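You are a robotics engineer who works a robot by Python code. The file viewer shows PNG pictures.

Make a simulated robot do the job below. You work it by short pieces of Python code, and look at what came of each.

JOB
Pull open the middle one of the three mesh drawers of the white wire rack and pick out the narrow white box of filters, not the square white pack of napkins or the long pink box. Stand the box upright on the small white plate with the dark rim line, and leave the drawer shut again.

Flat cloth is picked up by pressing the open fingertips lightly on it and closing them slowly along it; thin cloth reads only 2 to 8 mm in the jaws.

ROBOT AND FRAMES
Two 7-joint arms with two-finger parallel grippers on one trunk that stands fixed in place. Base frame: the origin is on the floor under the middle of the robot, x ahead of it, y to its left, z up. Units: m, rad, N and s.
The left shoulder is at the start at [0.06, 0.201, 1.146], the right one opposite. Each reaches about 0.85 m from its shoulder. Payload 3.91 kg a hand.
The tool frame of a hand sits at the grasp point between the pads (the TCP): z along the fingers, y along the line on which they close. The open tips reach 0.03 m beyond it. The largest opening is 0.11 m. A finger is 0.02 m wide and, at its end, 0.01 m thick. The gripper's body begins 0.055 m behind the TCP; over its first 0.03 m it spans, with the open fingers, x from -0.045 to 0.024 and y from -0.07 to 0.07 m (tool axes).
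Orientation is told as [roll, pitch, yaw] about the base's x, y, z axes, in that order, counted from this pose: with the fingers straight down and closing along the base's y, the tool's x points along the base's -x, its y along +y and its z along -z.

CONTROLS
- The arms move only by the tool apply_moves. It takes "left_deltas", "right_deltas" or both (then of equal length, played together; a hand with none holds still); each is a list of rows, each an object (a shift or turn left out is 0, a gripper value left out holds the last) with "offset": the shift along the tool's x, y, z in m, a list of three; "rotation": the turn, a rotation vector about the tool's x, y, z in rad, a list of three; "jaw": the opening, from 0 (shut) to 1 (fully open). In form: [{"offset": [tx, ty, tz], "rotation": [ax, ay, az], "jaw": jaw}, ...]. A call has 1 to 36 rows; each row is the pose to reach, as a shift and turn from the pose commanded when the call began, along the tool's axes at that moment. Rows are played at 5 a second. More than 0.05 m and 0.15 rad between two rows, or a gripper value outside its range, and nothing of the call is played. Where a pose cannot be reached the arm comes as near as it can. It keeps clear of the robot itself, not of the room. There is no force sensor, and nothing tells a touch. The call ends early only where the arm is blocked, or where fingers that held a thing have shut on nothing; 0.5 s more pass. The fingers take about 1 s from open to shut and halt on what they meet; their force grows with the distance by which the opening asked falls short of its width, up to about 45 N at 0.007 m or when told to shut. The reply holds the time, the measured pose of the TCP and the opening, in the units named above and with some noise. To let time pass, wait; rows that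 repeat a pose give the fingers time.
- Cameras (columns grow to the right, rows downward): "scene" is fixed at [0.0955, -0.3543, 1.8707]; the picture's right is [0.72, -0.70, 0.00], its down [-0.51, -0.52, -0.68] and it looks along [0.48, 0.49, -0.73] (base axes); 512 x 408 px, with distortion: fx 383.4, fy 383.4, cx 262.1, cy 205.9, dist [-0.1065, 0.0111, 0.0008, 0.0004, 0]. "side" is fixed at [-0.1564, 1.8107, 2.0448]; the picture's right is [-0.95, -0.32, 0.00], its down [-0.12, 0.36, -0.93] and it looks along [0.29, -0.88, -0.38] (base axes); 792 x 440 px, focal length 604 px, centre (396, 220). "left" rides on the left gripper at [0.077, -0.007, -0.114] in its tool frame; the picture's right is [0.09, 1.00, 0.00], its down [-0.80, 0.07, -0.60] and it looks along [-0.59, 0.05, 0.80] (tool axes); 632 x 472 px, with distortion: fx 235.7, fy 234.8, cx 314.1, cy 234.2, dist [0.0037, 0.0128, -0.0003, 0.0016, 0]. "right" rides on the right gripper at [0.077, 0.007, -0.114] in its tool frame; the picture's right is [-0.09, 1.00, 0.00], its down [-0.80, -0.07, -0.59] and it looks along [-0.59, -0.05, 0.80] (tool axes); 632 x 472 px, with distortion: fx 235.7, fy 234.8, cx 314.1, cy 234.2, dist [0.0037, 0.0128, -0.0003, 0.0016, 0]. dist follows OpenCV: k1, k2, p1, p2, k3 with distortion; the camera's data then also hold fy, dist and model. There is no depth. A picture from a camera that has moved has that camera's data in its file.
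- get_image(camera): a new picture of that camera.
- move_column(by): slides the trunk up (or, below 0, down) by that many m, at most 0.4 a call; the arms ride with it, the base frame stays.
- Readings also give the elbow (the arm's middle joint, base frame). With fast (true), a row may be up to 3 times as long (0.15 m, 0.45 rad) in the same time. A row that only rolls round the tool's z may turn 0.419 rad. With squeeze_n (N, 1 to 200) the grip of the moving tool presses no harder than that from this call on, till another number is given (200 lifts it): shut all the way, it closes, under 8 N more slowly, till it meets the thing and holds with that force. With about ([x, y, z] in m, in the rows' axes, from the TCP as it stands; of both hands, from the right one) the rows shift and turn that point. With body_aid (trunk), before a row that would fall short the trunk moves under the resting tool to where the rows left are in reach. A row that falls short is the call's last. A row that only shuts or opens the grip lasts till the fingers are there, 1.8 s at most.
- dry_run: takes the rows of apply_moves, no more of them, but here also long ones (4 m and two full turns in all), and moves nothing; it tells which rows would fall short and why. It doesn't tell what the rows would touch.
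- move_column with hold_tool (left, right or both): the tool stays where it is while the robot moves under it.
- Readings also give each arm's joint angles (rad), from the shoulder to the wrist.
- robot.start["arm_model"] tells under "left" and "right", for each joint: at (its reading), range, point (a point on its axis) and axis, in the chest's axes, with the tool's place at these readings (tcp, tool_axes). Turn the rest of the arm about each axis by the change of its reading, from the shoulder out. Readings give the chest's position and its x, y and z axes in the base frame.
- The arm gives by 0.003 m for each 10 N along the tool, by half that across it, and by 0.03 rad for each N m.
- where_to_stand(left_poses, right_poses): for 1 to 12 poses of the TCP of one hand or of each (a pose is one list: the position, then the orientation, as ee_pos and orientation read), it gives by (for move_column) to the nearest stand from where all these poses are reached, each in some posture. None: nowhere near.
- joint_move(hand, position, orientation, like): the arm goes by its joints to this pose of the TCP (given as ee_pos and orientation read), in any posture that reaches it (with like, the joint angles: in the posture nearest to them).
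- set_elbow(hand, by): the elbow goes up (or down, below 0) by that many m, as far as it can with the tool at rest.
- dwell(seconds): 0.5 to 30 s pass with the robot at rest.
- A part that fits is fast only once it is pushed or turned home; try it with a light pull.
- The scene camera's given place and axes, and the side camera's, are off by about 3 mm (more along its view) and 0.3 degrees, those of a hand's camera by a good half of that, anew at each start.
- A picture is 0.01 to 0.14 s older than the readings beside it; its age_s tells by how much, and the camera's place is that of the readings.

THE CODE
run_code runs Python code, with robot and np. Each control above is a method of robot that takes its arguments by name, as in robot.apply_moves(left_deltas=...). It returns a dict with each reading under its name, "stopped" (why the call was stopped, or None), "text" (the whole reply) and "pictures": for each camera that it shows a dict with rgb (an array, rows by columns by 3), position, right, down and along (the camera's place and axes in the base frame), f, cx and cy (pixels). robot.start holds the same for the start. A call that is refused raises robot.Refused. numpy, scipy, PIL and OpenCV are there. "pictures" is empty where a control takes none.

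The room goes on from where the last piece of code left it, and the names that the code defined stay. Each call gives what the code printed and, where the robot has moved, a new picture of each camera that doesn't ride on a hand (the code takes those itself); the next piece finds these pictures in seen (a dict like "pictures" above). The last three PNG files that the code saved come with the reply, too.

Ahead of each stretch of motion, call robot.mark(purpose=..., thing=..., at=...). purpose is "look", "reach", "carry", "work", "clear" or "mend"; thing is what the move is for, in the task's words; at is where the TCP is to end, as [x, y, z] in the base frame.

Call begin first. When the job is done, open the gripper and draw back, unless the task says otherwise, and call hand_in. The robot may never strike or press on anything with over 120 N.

Request:
begin()

```text
The code runs in /workdir/runs/start0.
t: 0.0
left_ee_pos: [0.3177, 0.2024, 1.3579]
left_orientation: [0.0, 0.002, 0.001]
left_grip_width: 0.1102
left_joint angles: [-0.208, -0.04, 0.288, 1.429, -0.312, 1.906, 0.414]
left_elbow: [0.0482, 0.3181, 1.4644]
right_ee_pos: [0.3413, -0.1572, 1.4152]
right_orientation: [0.004, -0.01, 0.0]
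right_grip_width: 0.1102
right_joint angles: [-1.574, 0.386, -1.482, 1.117, 0.042, 2.011, 0.112]
right_elbow: [0.0605, -0.1927, 1.4856]
trunk travel left (down, up): [-0.59, 0.0]
chest position: [0.0023, -0.0008, 1.1449]
chest axes: [[1.0, 0.0, -0.0009], [0.0, 1.0, -0.0003], [0.0009, 0.0003, 1.0]]
at 0 s; pictures: scene, side
```

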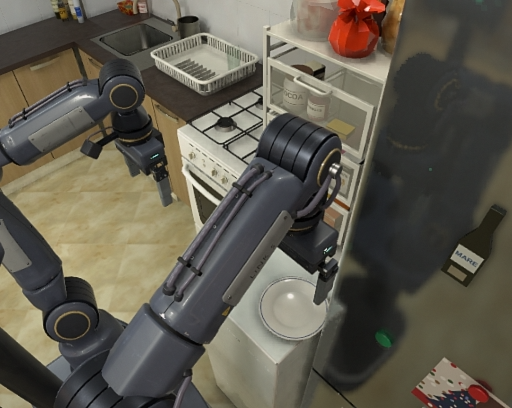

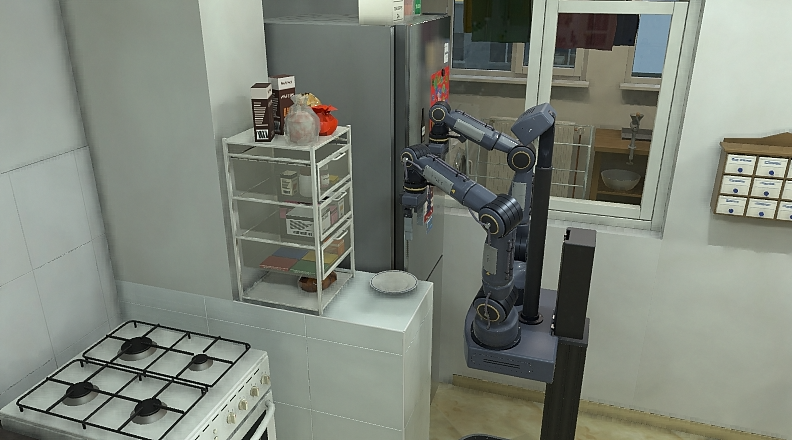

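```python
import cv2, json
from PIL import Image
print(robot.start.keys())
print(robot.start['arm_model'])
P={}
for c in ['scene','side','left','right']:
    r=robot.get_image(camera=c)
    p=r['pictures'][c]; P[c]=p
    print(c,{k:v for k,v in p.items() if k!='rgb'})
def save(img,name,s=1,crop=None):
    if crop is not None:
        img=img[crop[1]:crop[3],crop[0]:crop[2]]
    im=cv2.resize(np.ascontiguousarray(img),None,fx=s,fy=s,interpolation=cv2.INTER_CUBIC)
    Image.fromarray(im).save(name)
save(P['left']['rgb'],'l.png',2);save(P['right']['rgb'],'r.png',2)
save(P['side']['rgb'],'s.png',4,(200,60,470,340))
```

```text
dict_keys(['stopped', 'text', 't', 'left_ee_pos', 'left_orientation', 'left_grip_width', 'left_joint angles', 'left_elbow', 'right_ee_pos', 'right_orientation', 'right_grip_width', 'right_joint angles', 'right_elbow', 'trunk travel left (down, up)', 'chest position', 'chest axes', 'pictures', 'arm_model'])
{'left': {'at': [-0.20769, -0.04032, 0.28746, 1.4303, -0.31311, 1.90538, 0.41364], 'range': [[-2.25147, 2.25147], [-1.46608, 2.05949], [-2.56563, 2.56563], [0.03491, 2.6529], [-2.86234, 2.86234], [-2.00713, 2.00713], [-3.00197, 3.00197]], 'point': [[0.0591, 0.1459, -0.1509], [0.0589, 0.201, 0.0003], [0.0548, 0.2365, 0.0952], [0.0453, 0.3194, 0.3167], [0.1316, 0.2815, 0.3495], [0.315, 0.2009, 0.4193], [0.3151, 0.2009, 0.3493]], 'axis': [[-0.0009, 0.3426, 0.9395], [0.2066, 0.9193, -0.335], [0.0404, -0.3501, -0.9358], [0.4753, 0.8306, -0.2903], [-0.8646, 0.3797, -0.3291], [0.4019, 0.9157, 0.0007], [-0.0009, -0.0003, 1.0]], 'slides': [False, False, False, False, False, False, False], 'tcp': [0.3152, 0.201, 0.2143], 'tool_axes': [[-1.0, -0.0001, -0.0009], [-0.0001, 1.0, 0.0003], [0.0009, 0.0003, -1.0]]}, 'right': {'at': [-1.57446, 0.38642, -1.48178, 1.11771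, 0.04241, 2.00992, 0.1117], 'range': [[-2.25147, 2.25147], [-1.46608, 2.05949], [-2.56563, 2.56563], [0.03491, 2.6529], [-2.86234, 2.86234], [-2.00713, 2.00713], [-3.00197, 3.00197]], 'point': [[0.0591, -0.1465, -0.151], [0.0589, -0.2018, 0.0002], [0.0587, -0.1981, 0.1015], [0.0582, -0.1896, 0.338], [0.1474, -0.1798, 0.3816], [0.3371, -0.1588, 0.4742], [0.338, -0.1586, 0.4042]], 'axis': [[0.0009, 0.3432, -0.9393], [-1.0, -0.0035, -0.0022], [-0.0023, 0.036, 0.9994], [-0.0923, 0.9951, -0.0361], [0.8942, 0.0988, 0.4366], [-0.1108, 0.9938, 0.002], [0.0124, 0.0034, -0.9999]], 'slides': [False, False, False, False, False, False, False], 'tcp': [0.3397, -0.1581, 0.2692], 'tool_axes': [[-0.9999, 0.0007, -0.0124], [0.0007, 1.0, 0.0034], [0.0124, 0.0034, -0.9999]]}}
scene {'position': array([ 0.0955, -0.3543,  1.8707]), 'right': array([ 0.7158, -0.6983,  0.    ]), 'down': array([-0.5114, -0.5242, -0.681 ]), 'along': array([ 0.4755,  0.4874, -0.7323]), 'f': 383.4, 'cx': 262.1, 'cy': 205.9, 'fy': 383.4, 'dist': array([-0.1065,  0.0111,  0.0008,  0.0004,  0.    ]), 'model': 'radial', 'age_s': 0.083}
side {'position': array([-0.1564,  1.8107,  2.0448]), 'right': array([-0.9485, -0.3167,  0.    ]), 'down': array([-0.119 ,  0.3564, -0.9267]), 'along': array([ 0.2935, -0.879 , -0.3757]), 'f': 604.4, 'cx': 396.0, 'cy': 220.0, 'age_s': 0.08}
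left {'position': array([0.241 , 0.1949, 1.4746]), 'right': array([-8.780e-02,  9.961e-01, -5.000e-04]), 'down': array([0.8018, 0.071 , 0.5933]), 'along': array([ 0.591 ,  0.0517, -0.805 ]), 'f': 235.7, 'cx': 314.1, 'cy': 234.2, 'fy': 234.8, 'dist': array([ 0.0037,  0.0128, -0.0003,  0.0016,  0.    ]), 'model': 'radial', 'age_s': 0.088}
right {'position': array([ 0.2632, -0.1498,  1.5275]), 'right': array([0.0872, 0.9962, 0.0045]), 'down': array([ 0.7934, -0.0722,  0.6044]), 'along': array([ 0.6025, -0.0491, -0.7967]), 'f': 235.7, 'cx': 314.1, 'cy': 234.2, 'fy': 234.8, 'dist': array([ 0.0037,  0.0128, -0.0003,  0.0016,  0.    ]), 'model': 'radial', 'age_s': 0.1}
at 0 s; pictures: l.png, r.png, s.png
```

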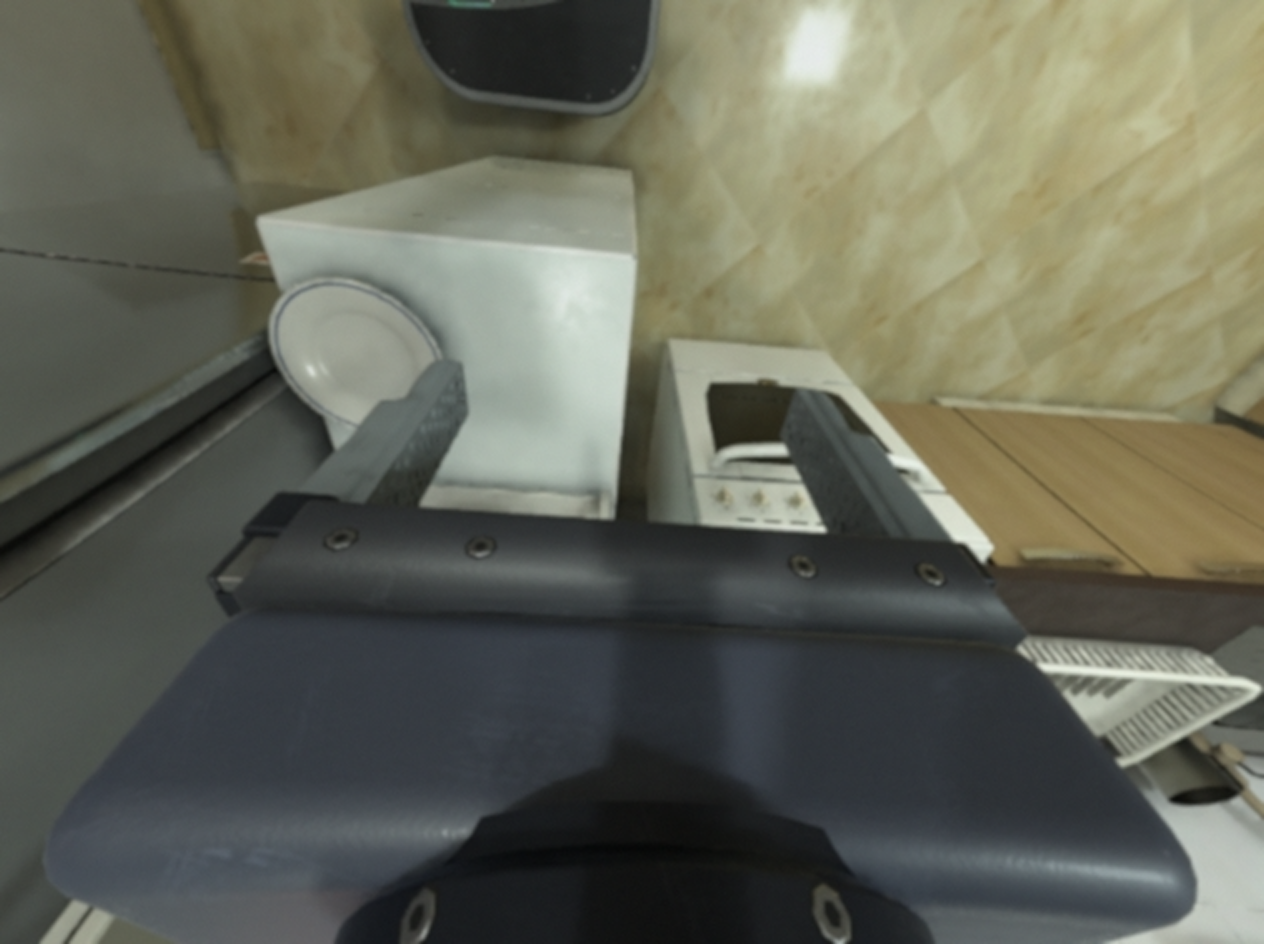

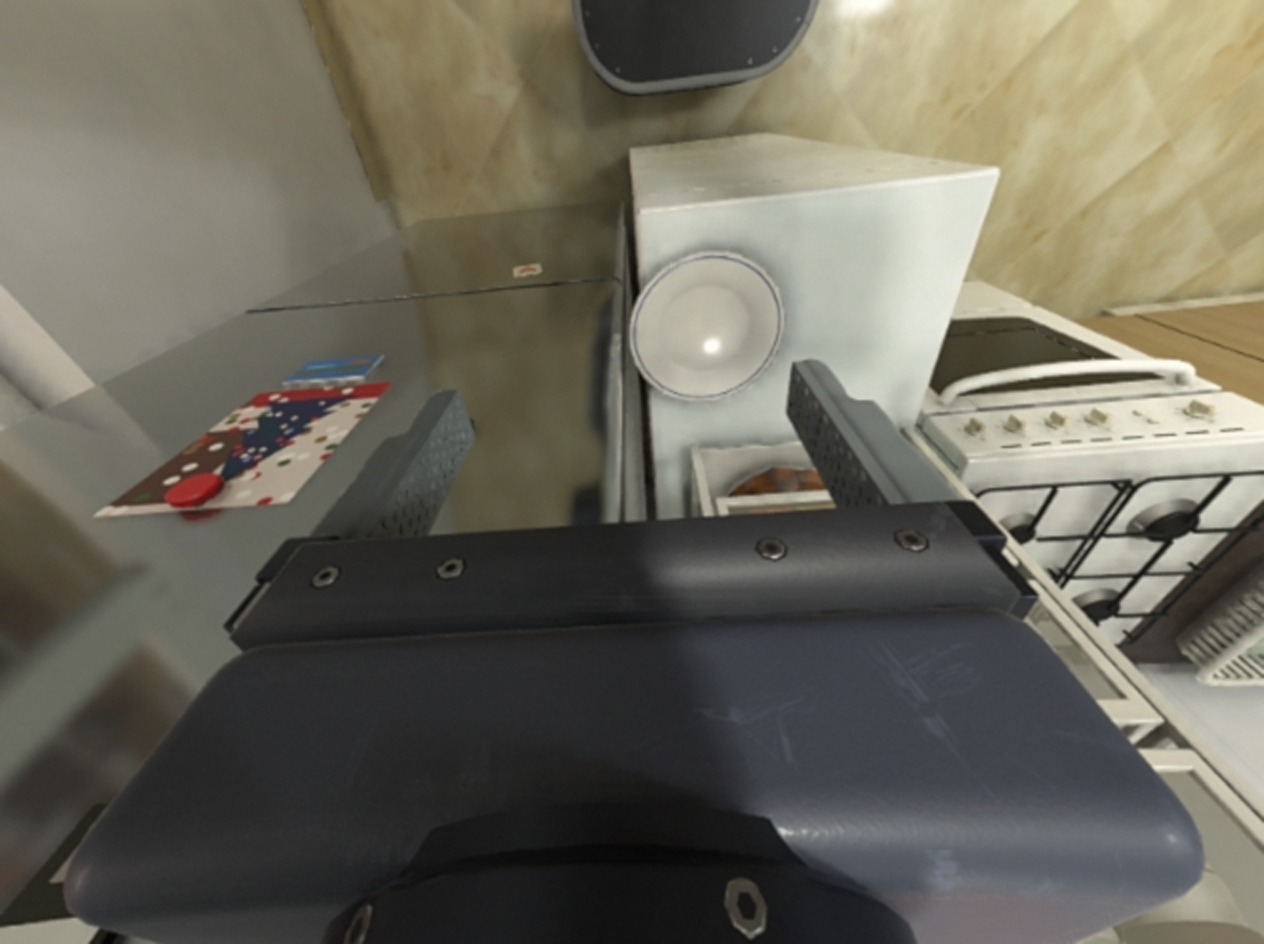

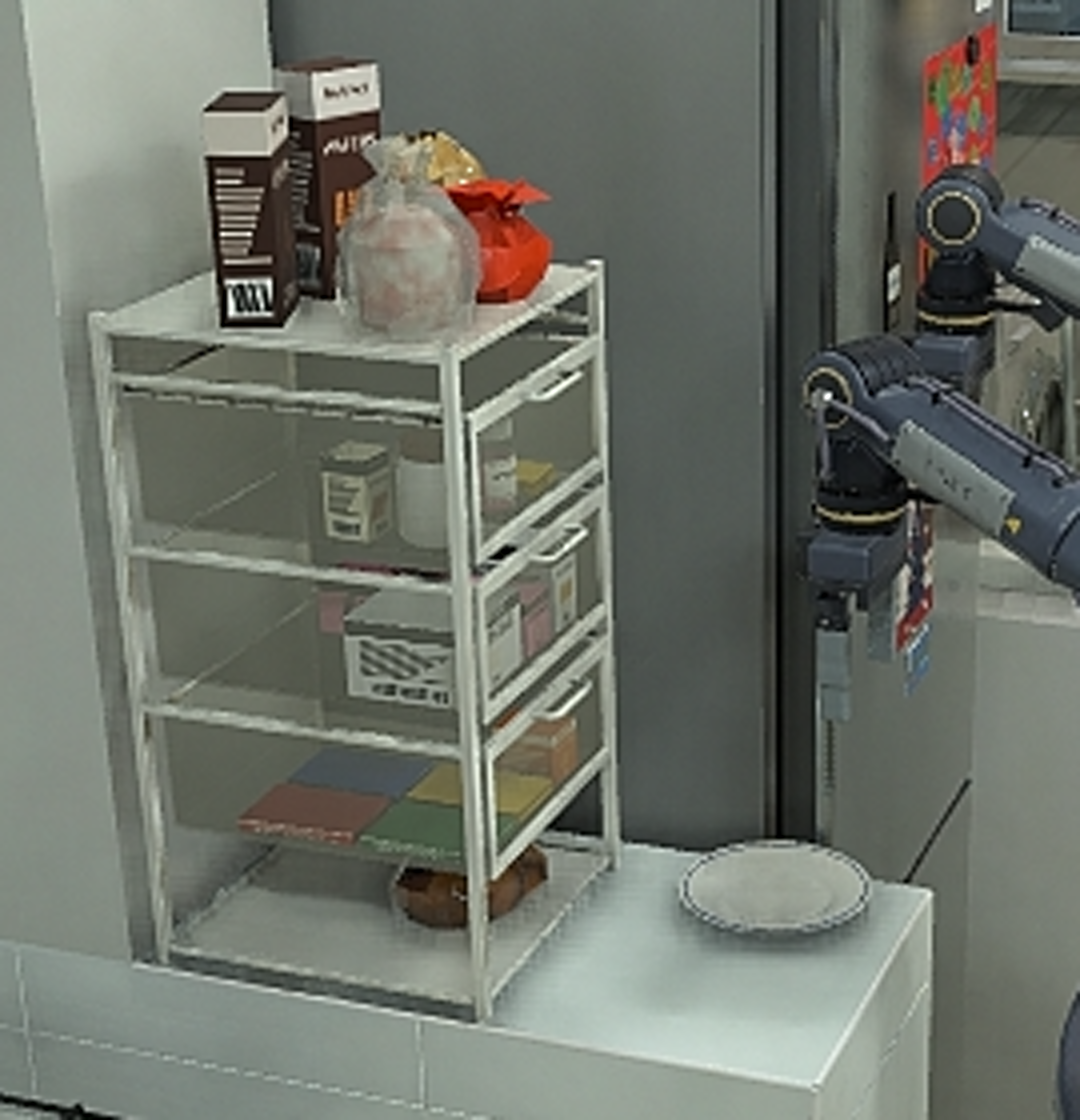

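```python
from scipy.spatial.transform import Rotation as Rot
def K_of(p):
    return np.array([[p['f'],0,p['cx']],[0,p.get('fy',p['f']),p['cy']],[0,0,1.]]), np.array(p.get('dist',np.zeros(5)),float)
def ray(p,uv):
    K,d=K_of(p)
    xy=cv2.undistortPointsIter(np.array([[uv]],float),K,d,None,None,(3,50,1e-8))[0,0]
    v=xy[0]*np.array(p['right'])+xy[1]*np.array(p['down'])+np.array(p['along'])
    return np.array(p['position'],float),v/np.linalg.norm(v)
def proj(p,X):
    K,d=K_of(p);X=np.atleast_2d(np.array(X,float))
    R=np.array([p['right'],p['down'],p['along']])
    Xc=(X-p['position'])@R.T
    return cv2.projectPoints(Xc,np.zeros(3),np.zeros(3),K,d)[0][:,0]
def tri(*obs):
    A=np.zeros((3,3));b=np.zeros(3);rs=[]
    for p,uv in obs:
        o,v=ray(p,uv);M=np.eye(3)-np.outer(v,v);A+=M;b+=M@o;rs.append((o,M))
    X=np.linalg.solve(A,b)
    return X.round(4),[round(float(np.linalg.norm(M@(X-o))),4) for o,M in rs]
def onplane(p,uv,ax,val):
    o,v=ray(p,uv);return (o+v*(val-o[ax])/v[ax]).round(4)
def avg(c,n=6):
    ps=[robot.get_image(camera=c)['pictures'][c] for _ in range(n)]
    p=dict(ps[0]);p['rgb']=np.mean([q['rgb'].astype(float) for q in ps],0).round().astype(np.uint8)
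    for k in ['position','right','down','along']: p[k]=np.mean([q[k] for q in ps],0)
    return p
def gsave(img,name,s,crop,step=10,pts=None):
    x0,y0,x1,y1=crop
    im=cv2.resize(np.ascontiguousarray(img[y0:y1,x0:x1]),None,fx=s,fy=s,interpolation=cv2.INTER_CUBIC).copy()
    for x in range((x0//step+1)*step,x1,step):
        X=int((x-x0+.5)*s);cv2.line(im,(X,0),(X,8),(255,0,0),1);cv2.putText(im,str(x),(X-12,20),0,.38,(255,255,0),1)
    for y in range((y0//step+1)*step,y1,step):
        Y=int((y-y0+.5)*s);cv2.line(im,(0,Y),(8,Y),(255,0,0),1);cv2.putText(im,str(y),(10,Y+4),0,.38,(255,255,0),1)
    if pts is not None:
        for u,v in pts: cv2.circle(im,(int((u-x0+.5)*s),int((v-y0+.5)*s)),3,(255,0,255),1)
    Image.fromarray(im).save(name)
def un(X,Y,s,crop): return ((X+.5)/s-.5+crop[0],(Y+.5)/s-.5+crop[1])
P={c:avg(c) for c in ['scene','side','left','right']}
P0=P
gsave(P['scene']['rgb'],'a.png',6,(240,0,420,190))
gsave(P['scene']['rgb'],'b.png',6,(200,190,380,380))
gsave(P['side']['rgb'],'c.png',10,(270,140,380,260))
```

```text
at 0 s; pictures: a.png, b.png, c.png
```

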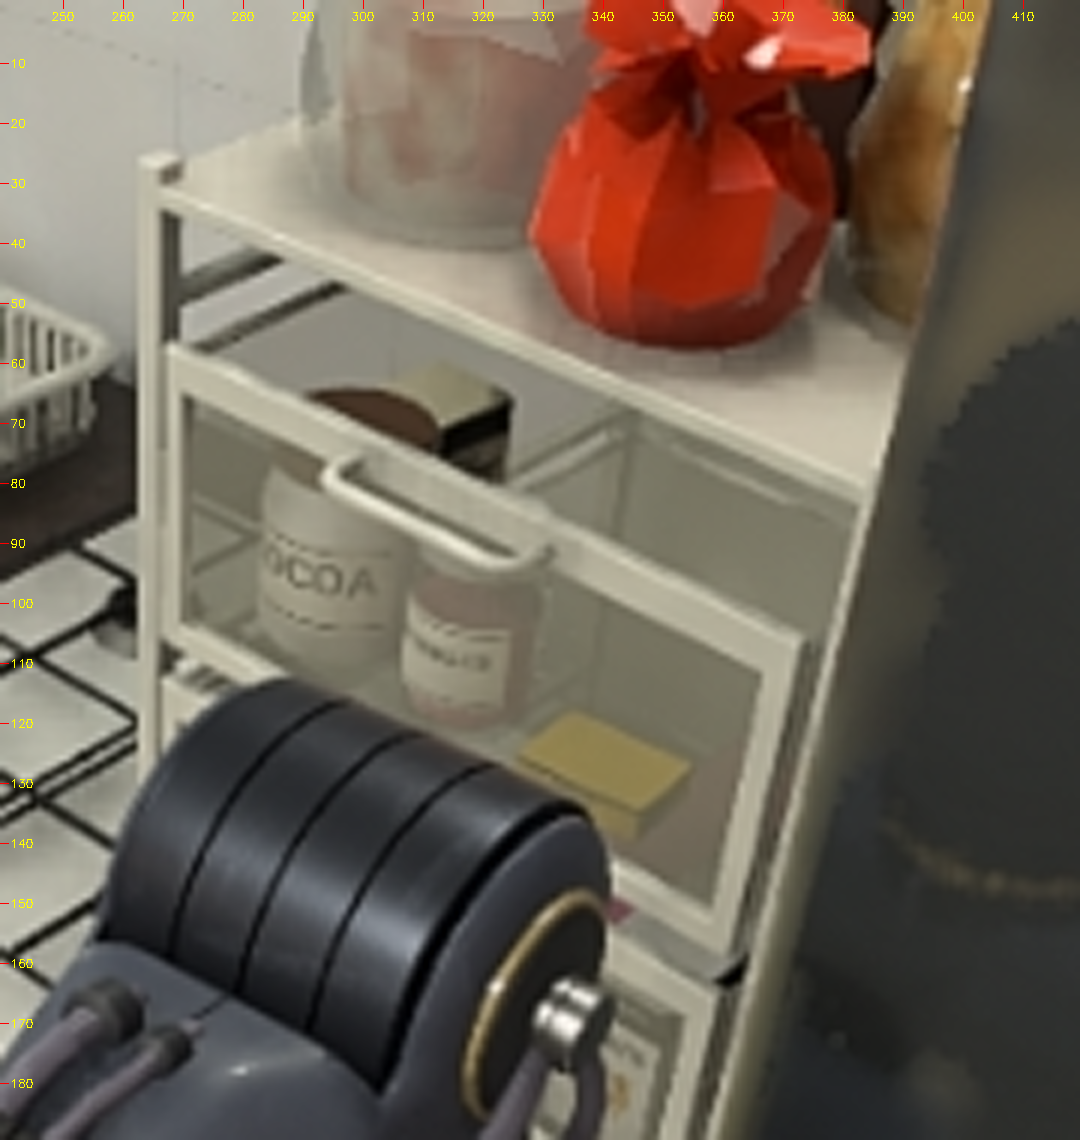

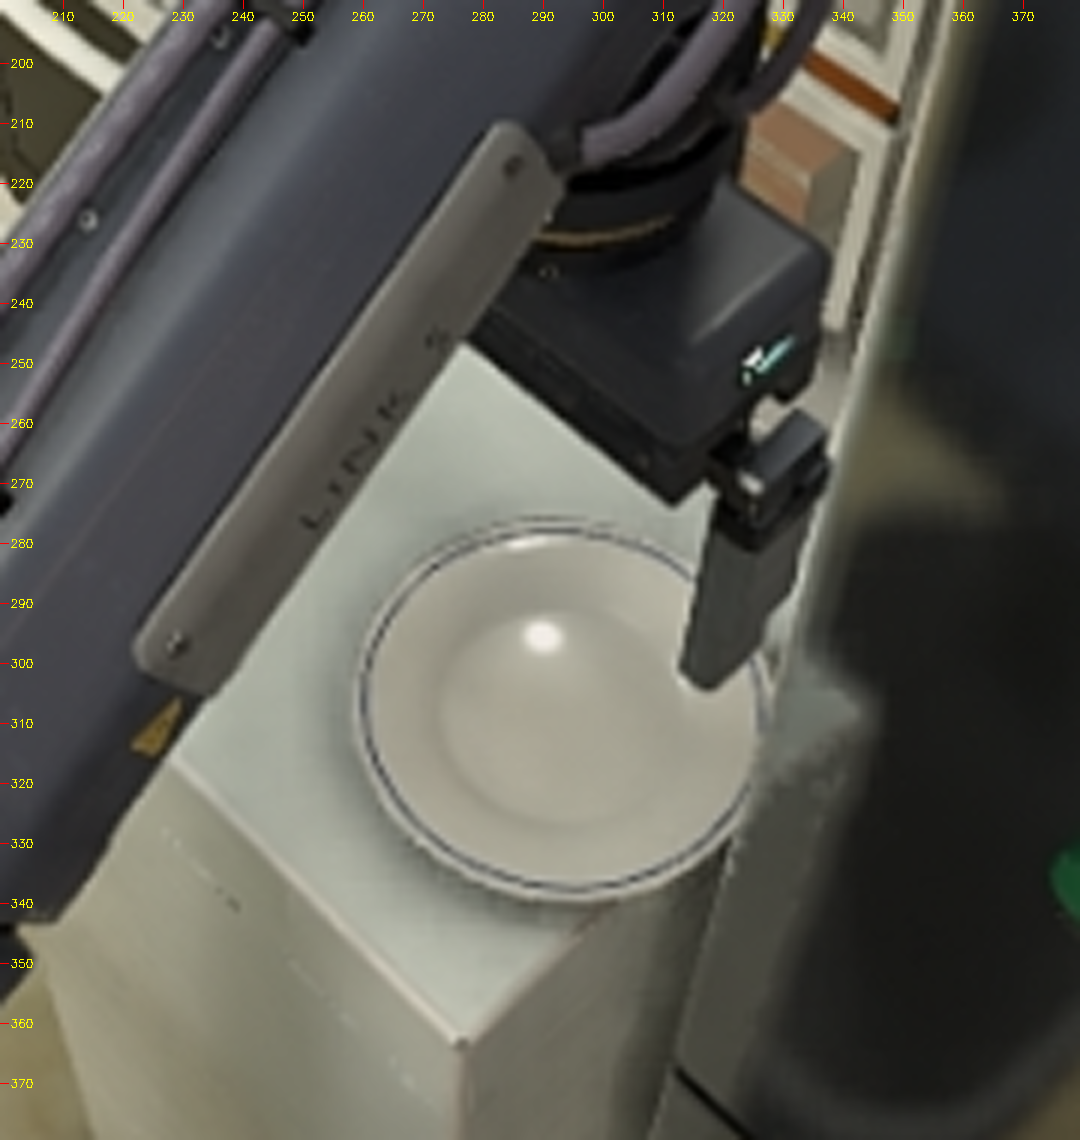

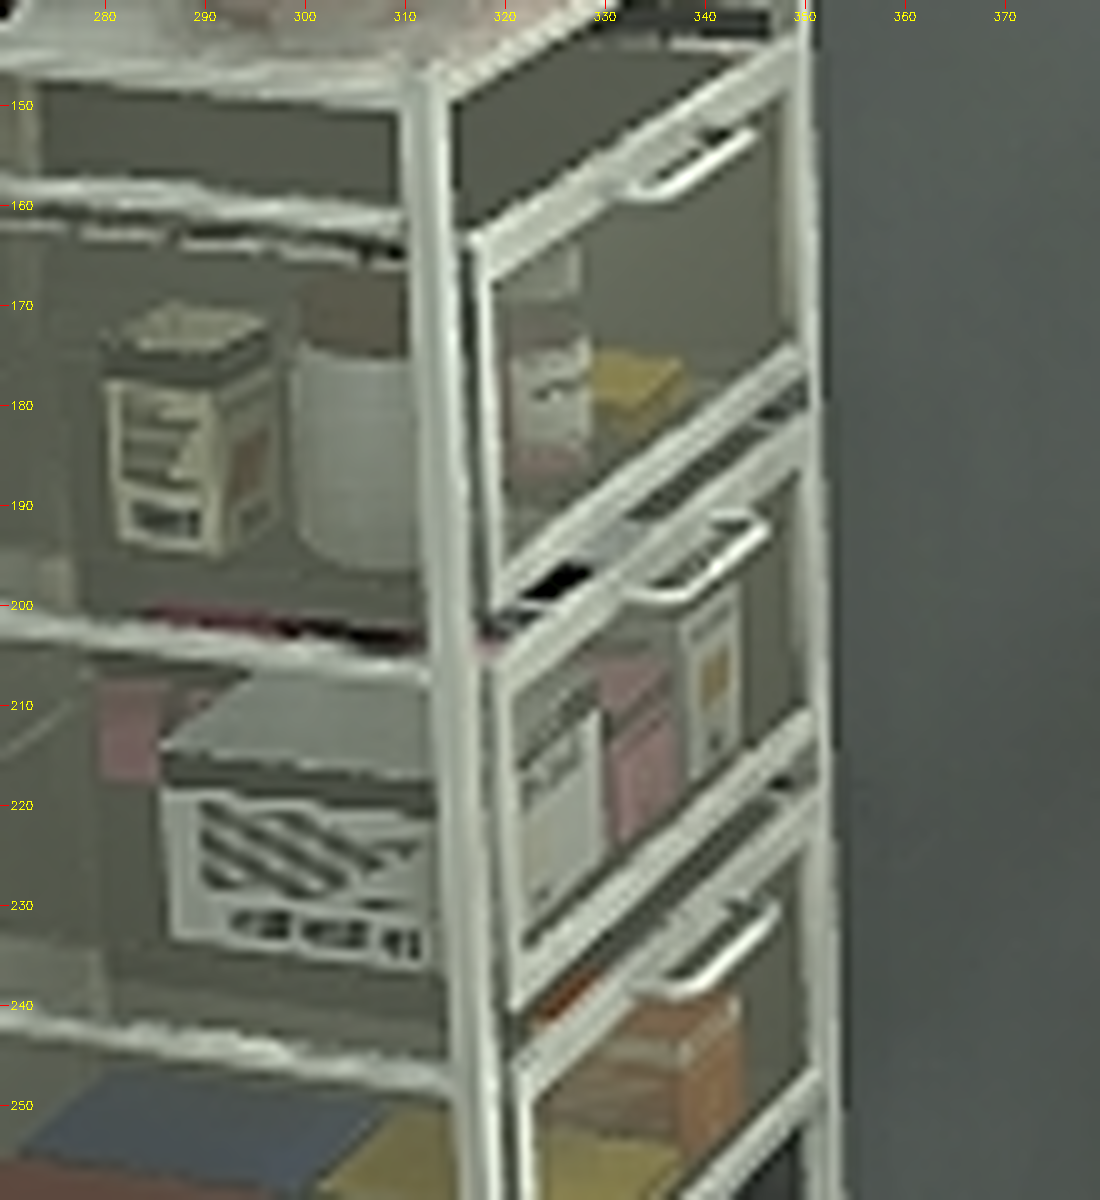

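```python
A=lambda X,Y:(P['scene'],un(X,Y,6,(240,0)))
B=lambda X,Y:(P['scene'],un(X,Y,6,(200,190)))
C=lambda X,Y:(P['side'],un(X,Y,10,(270,140)))
S=lambda X,Y:(P['side'],un(X,Y,4,(200,60)))
L=lambda X,Y:(P['left'],un(X,Y,2,(0,0)))
R_=lambda X,Y:(P['right'],un(X,Y,2,(0,0)))
print('post top L',tri(A(158,160),S(450,346)))
print('top drawer TL',tri(A(172,345),C(476,236)))
print('top drawer TR',tri(A(800,637),C(805,45)))
print('top drawer BR',tri(A(722,957),C(806,362)))
print('top drawer BL',tri(A(166,642),C(494,608)))
print('mid drawer TR',tri(A(716,990),C(810,412)))
print('mid drawer TL',tri(A(164,678),C(500,655)))
print('top handle L',tri(A(330,478),C(668,193)))
print('top handle R',tri(A(508,567),C(752,132)))
print('top handle L root',tri(A(358,462),C(628,190)))
print('wall corner R',tri(B(461,1044),S(932,890),R_(637,210),L(258,217)))
print('wall corner L',tri(S(818,1087),R_(998,168),L(636,257)))
print('plate',tri(B(563,708),S(776,886),R_(707,326)))
for z in [0.9]:
  for X,Y in [(668,598),(766,525),(680,990),(778,908)]:
    print(ray(*C(X,Y)))
```

```text
post top L (array([0.6487, 0.2015, 1.5637]), [0.0005, 0.0005])
top drawer TL (array([0.6416, 0.1862, 1.5055]), [0.0016, 0.0016])
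top drawer TR (array([ 0.6415, -0.0739,  1.5028]), [0.0013, 0.0013])
top drawer BR (array([ 0.6419, -0.0737,  1.3843]), [0.0028, 0.0028])
top drawer BL (array([0.6413, 0.1871, 1.3837]), [0.0016, 0.0016])
mid drawer TR (array([ 0.6422, -0.0736,  1.3673]), [0.0009, 0.0009])
mid drawer TL (array([0.6402, 0.1868, 1.3679]), [0.0016, 0.0016])
top handle L (array([0.6198, 0.0923, 1.4969]), [0.0003, 0.0003])
top handle R (array([0.6213, 0.0183, 1.4963]), [0.0008, 0.0008])
top handle L root (array([0.6338, 0.0928, 1.497 ]), [0.0006, 0.0006])
wall corner R (array([ 0.3476, -0.1439,  0.9769]), [0.0021, 0.0036, 0.0033, 0.0024])
wall corner L (array([0.3472, 0.2105, 0.9744]), [0.0031, 0.0036, 0.0008])
plate (array([ 0.4766, -0.0745,  0.9914]), [0.0017, 0.006, 0.0073])
(array([-0.1564,  1.8107,  2.0448]), array([ 0.38907201, -0.85529555, -0.3421878 ]))
(array([-0.1564,  1.8107,  2.0448]), array([ 0.37557021, -0.86552639, -0.33137756]))
(array([-0.1564,  1.8107,  2.0448]), array([ 0.37963857, -0.83318498, -0.40209122]))
(array([-0.1564,  1.8107,  2.0448]), array([ 0.36658289, -0.84457788, -0.39026298]))
at 0 s; pictures: none, as the robot has not moved
```

```python
print('split far end',tri(R_(247,312),S(972,780)))
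print('split near end',tri(R_(620,280),B(675,1070)))
print('red magnet/ card corner',tri(R_(388,383),(P['scene'],(412,392))))
print('green magnet',tri(R_(470,424),(P['scene'],(383,339))))
for X,Y in [(668,598),(766,525),(668,193),(752,132),(680,990),(778,908)]:
    print(onplane(*C(X,Y),0,0.6205))
gsave(P['right']['rgb'],'a.png',6,(270,60,430,270))
gsave(P['left']['rgb'],'b.png',4,(0,60,330,330))
gsave(P['side']['rgb'],'c.png',3,(240,0,620,440),20)
```

```text
split far end (array([ 0.4607, -0.7495,  0.8015]), [0.0019, 0.0019])
split near end (array([ 0.4628, -0.1773,  0.7933]), [0.0004, 0.0004])
red magnet/ card corner (array([ 0.4525, -0.3985,  1.1127]), [0.0008, 0.0008])
green magnet (array([ 0.4634, -0.301 ,  1.1853]), [0.0012, 0.0012])
[0.6205 0.1028 1.3615]
[0.6205 0.0203 1.3593]
[0.6205 0.0905 1.496 ]
[0.6205 0.0212 1.4978]
[0.6205 0.1057 1.222 ]
[0.6205 0.0208 1.2177]
at 0 s; pictures: a.png, b.png, c.png
```

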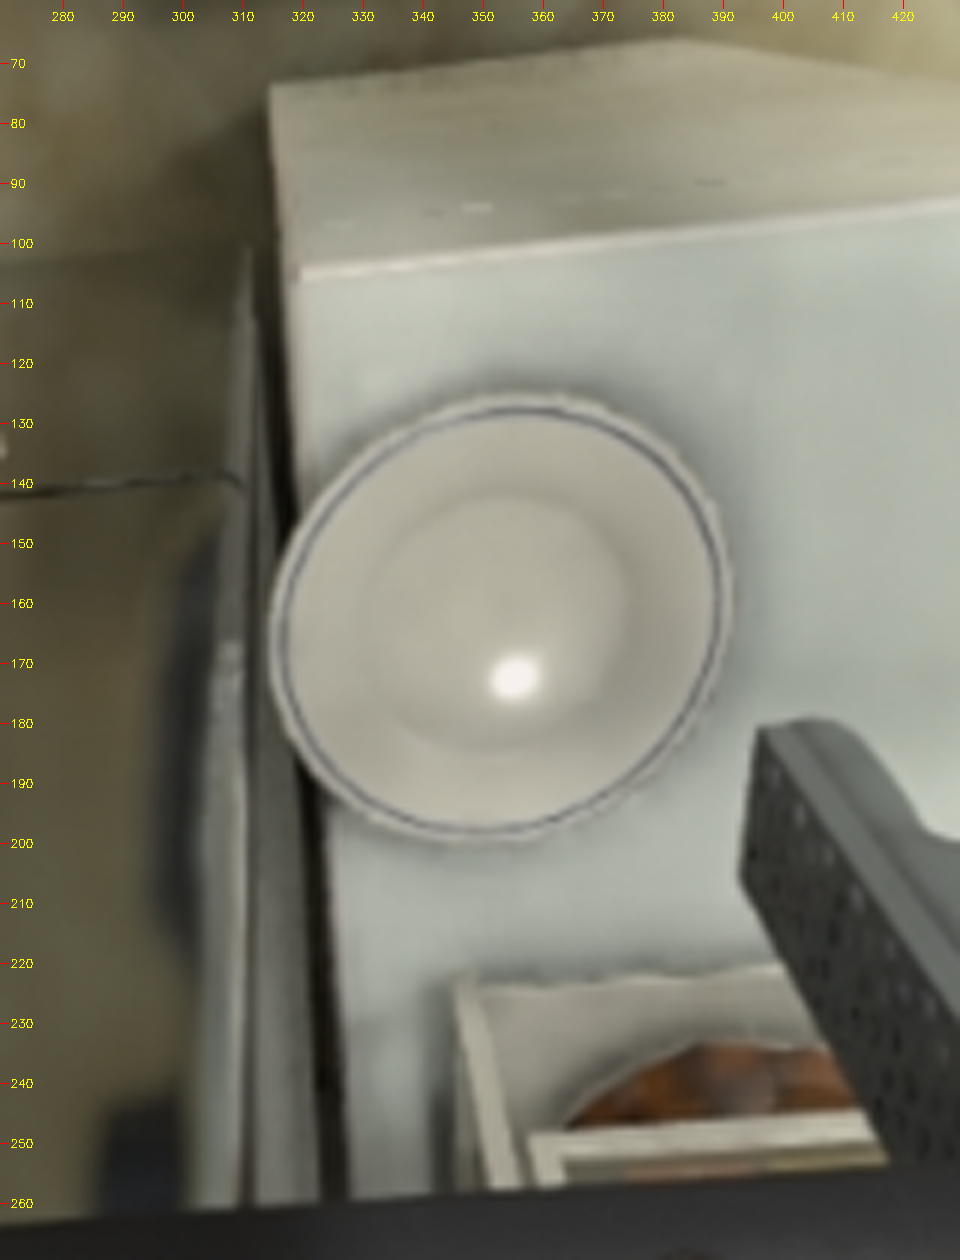

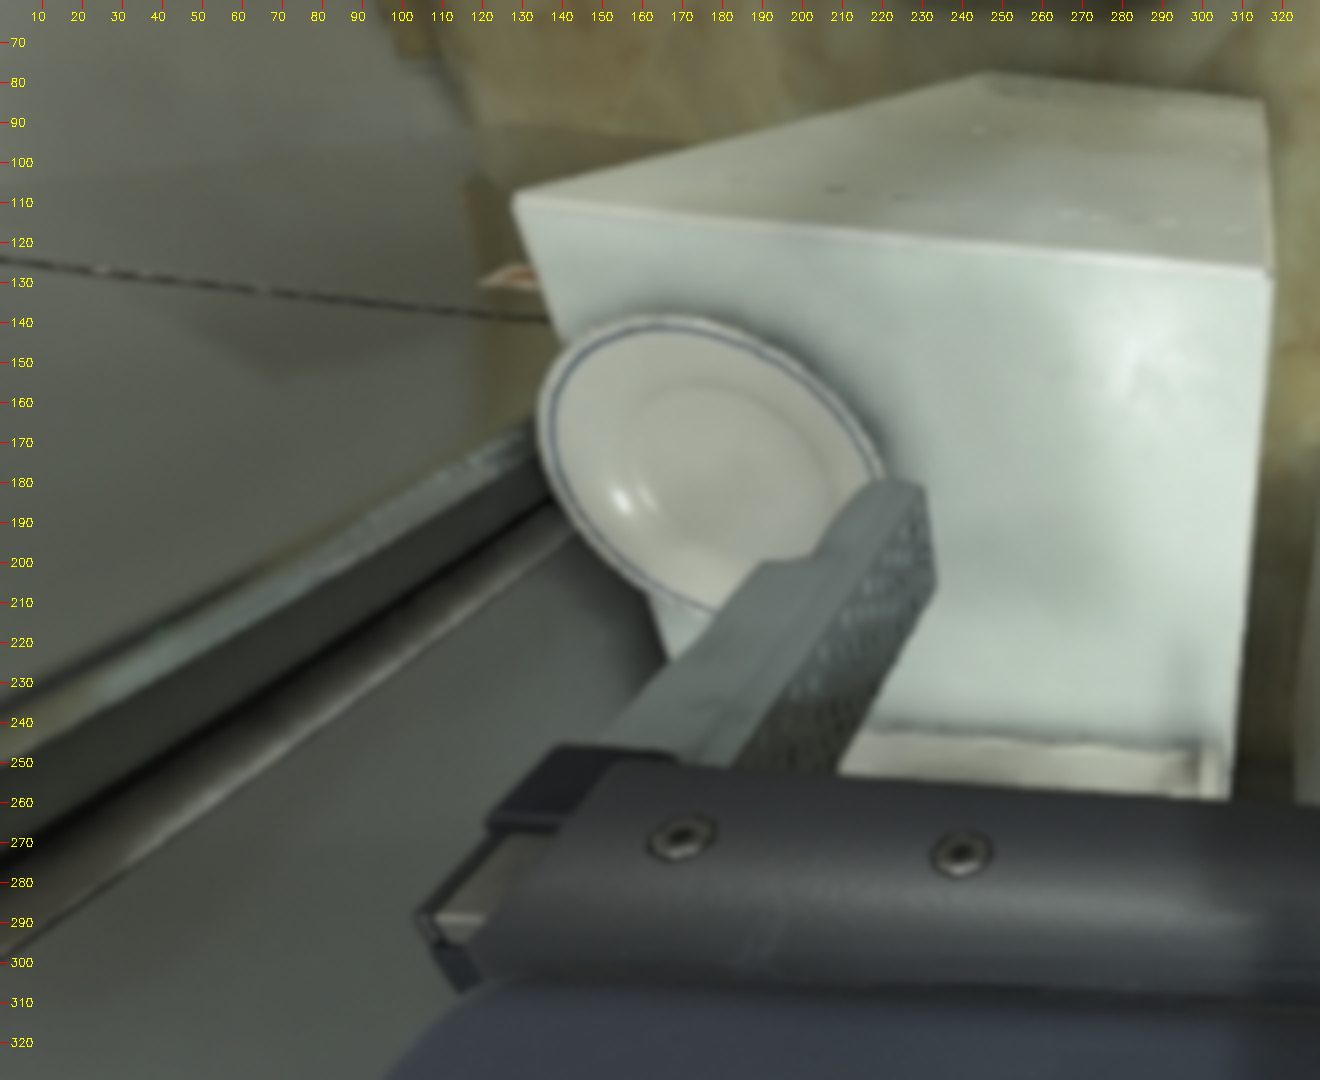

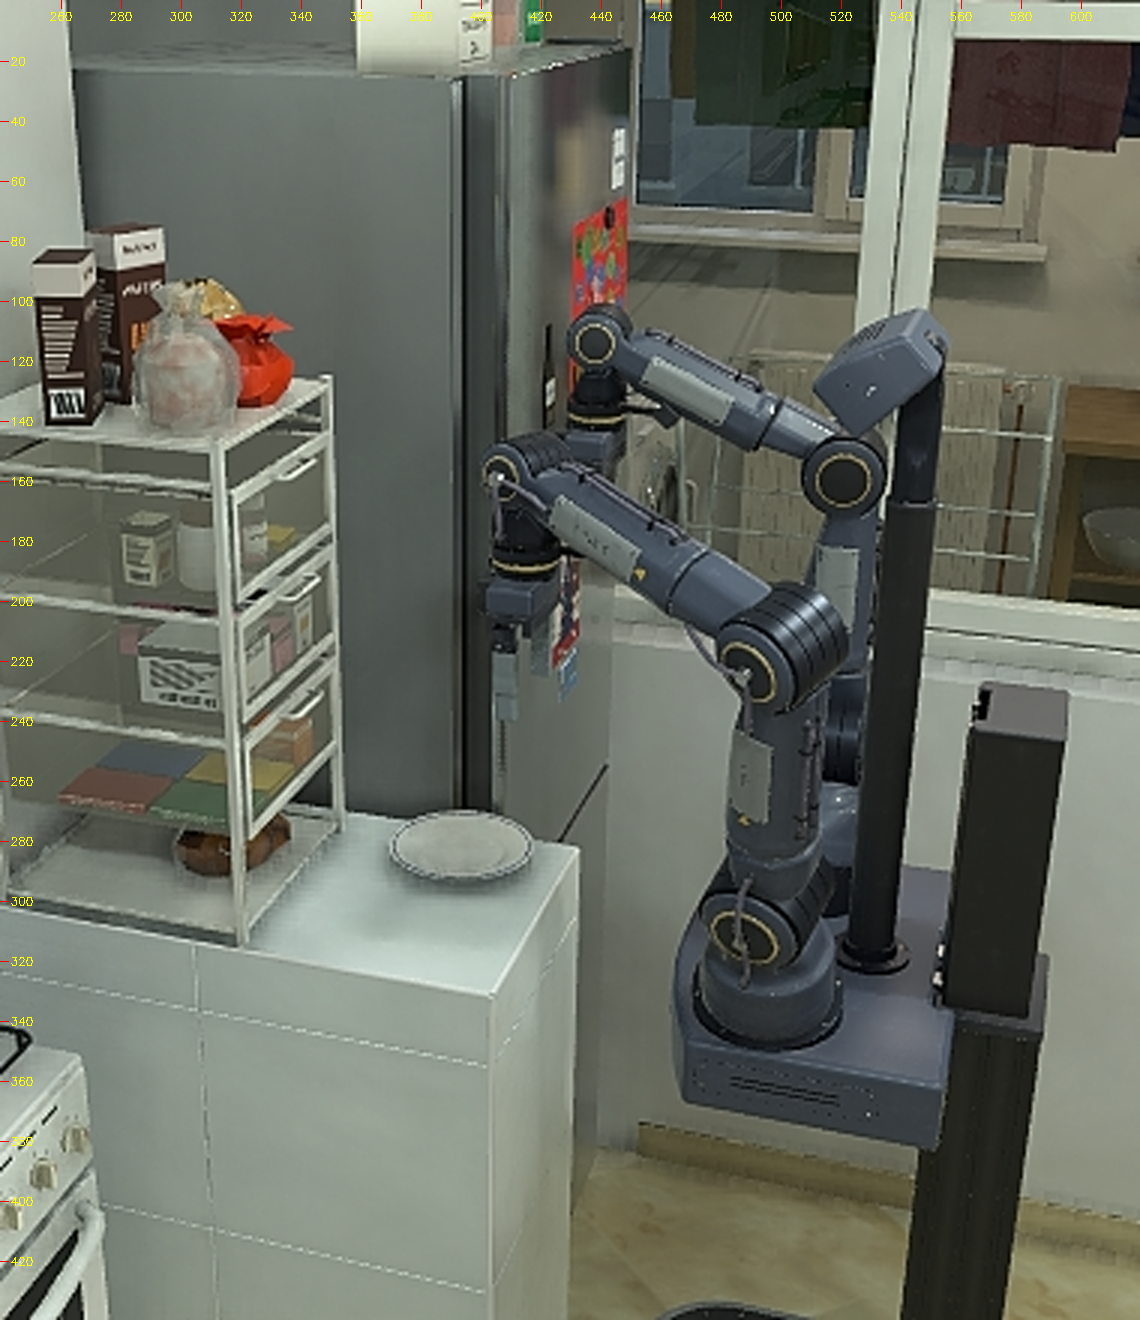

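```python
from scipy.optimize import least_squares
RA=lambda X,Y:(P['right'],un(X,Y,6,(270,60)))
LB=lambda X,Y:(P['left'],un(X,Y,4,(0,60)))
rim=[RA(520,411),RA(719,590),RA(480,832),RA(283,640),RA(660,457),RA(345,786),RA(355,478),RA(650,756),
     LB(665,327),LB(552,430),LB(700,606),LB(866,478),LB(780,366),LB(600,537),
     B(550,530),B(367,700),B(572,889),B(760,720),B(425,830),B(420,577),B(700,835)]
well=[RA(505,495),RA(625,600),RA(480,750),B(560,823),B(441,705),LB(700,387),LB(825,500),B(620,617)]
def fitc(obs,x0):
    def f(x): return [np.hypot(*(onp(p,uv,x[2])[:2]-x[:2]))-x[3] for p,uv in obs]
    r=least_squares(f,x0);return r.x.round(4),np.abs(r.fun).max()
def onp(p,uv,z):
    o,v=ray(p,uv);return o+v*(z-o[2])/v[2]
print(fitc(rim,[.47,-.07,.99,.08]),fitc(well,[.47,-.07,.98,.05]))
for xf in [0.655,0.67]:
  print(xf,'box face',[onplane(*C(X,Y),0,xf) for X,Y in [(680,625),(738,585),(690,782),(742,745)]], [onplane(*A(X,Y),0,xf) for X,Y in [(660,1052),(617,1098)]])
print('logo',tri(A(617,1098),C(715,678)),'label TR',tri(A(660,1052),C(738,585)))
AM=robot.start['arm_model']
def fk(h,q,chest=None):
    m=AM[h];R=np.eye(3);t=np.zeros(3);pts=[]
    c=np.array(robot.start['chest position']) if chest is None else np.array(chest)
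    for i in range(7):
        p=np.array(m['point'][i]);a=np.array(m['axis'][i]);a=a/np.linalg.norm(a)
        pts.append(R@p+t+c)
        Ri=Rot.from_rotvec(a*(q[i]-m['at'][i])).as_matrix()
        t=R@(p-Ri@p)+t;R=R@Ri
    return R@np.array(m['tcp'])+t+c,R@np.array(m['tool_axes']).T,np.array(pts)
R0=np.diag([-1.,1,-1])
def o2R(o): return Rot.from_euler('xyz',o).as_matrix()@R0
def R2o(R): return Rot.from_matrix(R@R0).as_euler('xyz')
def ik(h,p,R,q0,chest=None,w=0.01):
    rg=np.array(AM[h]['range']);q0=np.clip(q0,rg[:,0]+.011,rg[:,1]-.011)
    def f(q):
        pp,RR,_=fk(h,q,chest)
        return np.r_[pp-p,.3*Rot.from_matrix(RR@R.T).as_rotvec(),w*(q-q0)]
    r=least_squares(f,q0,bounds=(rg[:,0]+.01,rg[:,1]-.01))
    return r.x,np.linalg.norm(r.fun[:6])
def axes(z,x):
    z=np.array(z,float);z/=np.linalg.norm(z);x=np.array(x,float);x-=z*(x@z);x/=np.linalg.norm(x)
    return np.c_[x,np.cross(z,x),z]
st=robot.get_image(camera='side');print(st['text'])
```

```text
(array([ 0.4753, -0.0755,  0.9993,  0.0825]), np.float64(0.002437279635149392)) (array([ 0.4759, -0.0756,  0.9899,  0.0511]), np.float64(0.003229635139857606))
0.655 box face [array([0.655 , 0.0179, 1.3181]), array([ 0.655 , -0.0328,  1.3153]), array([0.655 , 0.0146, 1.2584]), array([ 0.655 , -0.0314,  1.2551])] [array([ 0.655 , -0.0507,  1.3149]), array([ 0.655 , -0.0373,  1.283 ])]
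0.67 box face [array([ 0.67  , -0.0152,  1.3047]), array([ 0.67  , -0.0668,  1.3018]), array([ 0.67  , -0.0186,  1.2439]), array([ 0.67  , -0.0654,  1.2405])] [array([ 0.67  , -0.0426,  1.3   ]), array([ 0.67  , -0.0288,  1.2672])]
logo (array([ 0.6637, -0.0333,  1.2772]), [0.0023, 0.0023]) label TR (array([ 0.6612, -0.0475,  1.3092]), [0.0003, 0.0003])
taken
at 0 s; pictures: none, as the robot has not moved
```

```python
from scipy.spatial.transform import Slerp
from scipy.interpolate import CubicSpline
def reading(n=1):
    return robot.start
CMD={h:(np.array(robot.start[h+'_ee_pos']),o2R(robot.start[h+'_orientation'])) for h in ['left','right']}
def rows(h,poses):
    p0,Rc=CMD[h];out=[]
    for p,R,j in poses:
        d={'offset':(Rc.T@(np.array(p)-p0)).tolist(),'rotation':Rot.from_matrix(Rc.T@R).as_rotvec().tolist()}
        if j is not None:d['jaw']=float(j)
        out.append(d)
    return out
def ease(n,a=.25):
    t=np.linspace(0,1,2001);v=np.clip(np.minimum(t,1-t)/a,0,1);s=np.cumsum(v);s/=s[-1]
    return np.interp(np.arange(1,n+1)/n,t,s)
def bez(ctrl,s):
    c=[np.array(x,float) for x in ctrl]
    while len(c)>1:c=[a*(1-s)+b*s for a,b in zip(c,c[1:])]
    return c[0]
def slerp(Ra,Rb,s): return Ra@Rot.from_rotvec(Rot.from_matrix(Ra.T@Rb).as_rotvec()*s).as_matrix()
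def path(h,ctrl,R1,n,j0=None,j1=None):
    p0,Rc=CMD[h]
    return [(bez([p0]+list(ctrl),s),slerp(Rc,R1,s),None if j1 is None else j0+(j1-j0)*s) for s in ease(n)]
LAST=robot.start
def go(left=None,right=None,**kw):
    global LAST
    a={}
    if left:a['left_deltas']=rows('left',left)
    if right:a['right_deltas']=rows('right',right)
    r=robot.apply_moves(**a,**kw);LAST=r
    for h,ps in (('left',left),('right',right)):
        if ps: CMD[h]=(np.array(ps[-1][0]),ps[-1][1]) if not r['stopped'] else (np.array(r[h+'_ee_pos']),o2R(r[h+'_orientation']))
    print(r['text']);return r
yw=np.radians(22);dL=np.array([np.cos(yw),-np.sin(yw),0]);RL=axes(dL,[0,1,0])
bar=np.array([.6205,.058,1.360])
pre=bar-.075*dL
pl=path('left',[pre-.09*dL,pre],RL,22,1,.4)
print(robot.dry_run(left_deltas=rows('left',pl+[(bar-.02*dL,RL,.4),(bar-.02*dL-[.08,0,0],RL,0),(bar-.02*dL-[.16,0,0],RL,0),(bar-.02*dL-[.2,0,0],RL,0)]))['text'])
q=np.array(robot.start['left_joint angles'])
for p,R,j in pl+[(bar-.02*dL-[d,0,0],RL,0) for d in np.arange(0,.21,.04)]:
    q,e=ik('left',p,R,q);_,_,pts=fk('left',q);print(p.round(3),q.round(2),round(e,4),pts[3].round(2),pts[5].round(2))
```

```text
every row is in reach
[0.319 0.201 1.358] [-0.21 -0.04  0.29  1.43 -0.32  1.9   0.4 ] 0.0 [0.05 0.32 1.46] [0.32 0.2  1.56]
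[0.324 0.199 1.358] [-0.22 -0.03  0.3   1.43 -0.35  1.88  0.39] 0.0 [0.05 0.32 1.46] [0.32 0.19 1.56]
[0.332 0.194 1.358] [-0.23 -0.02  0.31  1.44 -0.39  1.85  0.37] 0.0 [0.05 0.32 1.46] [0.32 0.18 1.56]
[0.344 0.188 1.358] [-0.25 -0.01  0.33  1.44 -0.44  1.81  0.34] 0.0 [0.06 0.32 1.46] [0.32 0.17 1.56]
[0.358 0.181 1.358] [-0.27  0.    0.35  1.46 -0.51  1.75  0.31] 0.0 [0.06 0.32 1.46] [0.31 0.16 1.56]
[0.374 0.172 1.359] [-0.29  0.02  0.37  1.48 -0.6   1.68  0.26] 0.0 [0.07 0.31 1.46] [0.31 0.14 1.55]
[0.391 0.163 1.359] [-0.31  0.03  0.39  1.51 -0.68  1.59  0.22] 0.0001 [0.07 0.31 1.46] [0.31 0.13 1.54]
[0.406 0.155 1.359] [-0.32  0.03  0.4   1.55 -0.76  1.5   0.18] 0.0001 [0.07 0.31 1.46] [0.3  0.12 1.53]
[0.422 0.147 1.359] [-0.33  0.03  0.41  1.6  -0.84  1.4   0.14] 0.0001 [0.07 0.31 1.46] [0.3  0.11 1.52]
[0.437 0.139 1.359] [-0.33  0.03  0.41  1.65 -0.92  1.29  0.11] 0.0001 [0.07 0.31 1.46] [0.3  0.1  1.51]
[0.451 0.132 1.359] [-0.33  0.03  0.41  1.7  -1.01  1.17  0.08] 0.0001 [0.07 0.31 1.46] [0.3  0.1  1.49]
[0.465 0.125 1.36 ] [-0.32  0.02  0.4   1.75 -1.1   1.05  0.06] 0.0001 [0.07 0.31 1.46] [0.3  0.1  1.48]
[0.478 0.119 1.36 ] [-0.31  0.02  0.39  1.8  -1.21  0.92  0.06] 0.0001 [0.07 0.31 1.46] [0.3  0.1  1.46]
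[0.491 0.112 1.36 ] [-0.29  0.02  0.37  1.84 -1.34  0.79  0.07] 0.0002 [0.07 0.31 1.46] [0.3  0.11 1.44]
[0.504 0.107 1.36 ] [-0.27  0.03  0.35  1.88 -1.5   0.65  0.12] 0.0002 [0.07 0.31 1.46] [0.31 0.12 1.42]
[0.516 0.101 1.36 ] [-0.24  0.04  0.33  1.91 -1.72  0.53  0.22] 0.0004 [0.07 0.31 1.46] [0.32 0.12 1.41]
[0.527 0.096 1.36 ] [-0.2   0.06  0.31  1.93 -2.02  0.43  0.39] 0.0007 [0.08 0.31 1.46] [0.33 0.13 1.39]
[0.536 0.092 1.36 ] [-0.13  0.08  0.33  1.94 -2.36  0.37  0.62] 0.001 [0.09 0.31 1.46] [0.34 0.14 1.38]
[0.543 0.09  1.36 ] [-0.05  0.11  0.38  1.94 -2.66  0.35  0.84] 0.0009 [0.1  0.31 1.46] [0.35 0.15 1.37]
[0.547 0.088 1.36 ] [ 0.07  0.13  0.49  1.94 -2.85  0.36  0.95] 0.0013 [0.1  0.32 1.46] [0.35 0.16 1.37]
[0.55  0.086 1.36 ] [ 0.35  0.17  0.79  1.93 -2.85  0.37  0.87] 0.0025 [0.12 0.33 1.45] [0.36 0.16 1.36]
[0.551 0.086 1.36 ] [ 0.47  0.2   0.93  1.93 -2.85  0.38  0.83] 0.0009 [0.12 0.34 1.45] [0.36 0.16 1.36]
[0.602 0.065 1.36 ] [ 0.27  0.37  0.79  1.76 -2.75  0.39  0.64] 0.0005 [0.18 0.34 1.43] [0.41 0.14 1.36]
[0.562 0.065 1.36 ] [ 0.32  0.26  0.83  1.89 -2.75  0.42  0.71] 0.0002 [0.14 0.34 1.44] [0.37 0.14 1.36]
[0.522 0.065 1.36 ] [ 0.36  0.13  0.86  2.01 -2.77  0.43  0.83] 0.0003 [0.1  0.33 1.46] [0.33 0.14 1.36]
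[0.482 0.065 1.36 ] [ 0.35 -0.03  0.85  2.11 -2.81  0.41  0.98] 0.0004 [0.05 0.31 1.46] [0.29 0.14 1.36]
[0.442 0.065 1.36 ] [ 0.28 -0.18  0.78  2.21 -2.84  0.38  1.1 ] 0.0004 [0.   0.3  1.46] [0.25 0.14 1.36]
[0.402 0.065 1.36 ] [ 0.2  -0.33  0.73  2.29 -2.81  0.33  1.17] 0.0002 [-0.05  0.29  1.45] [0.21 0.14 1.36]
at 0 s; pictures: scene, side
```

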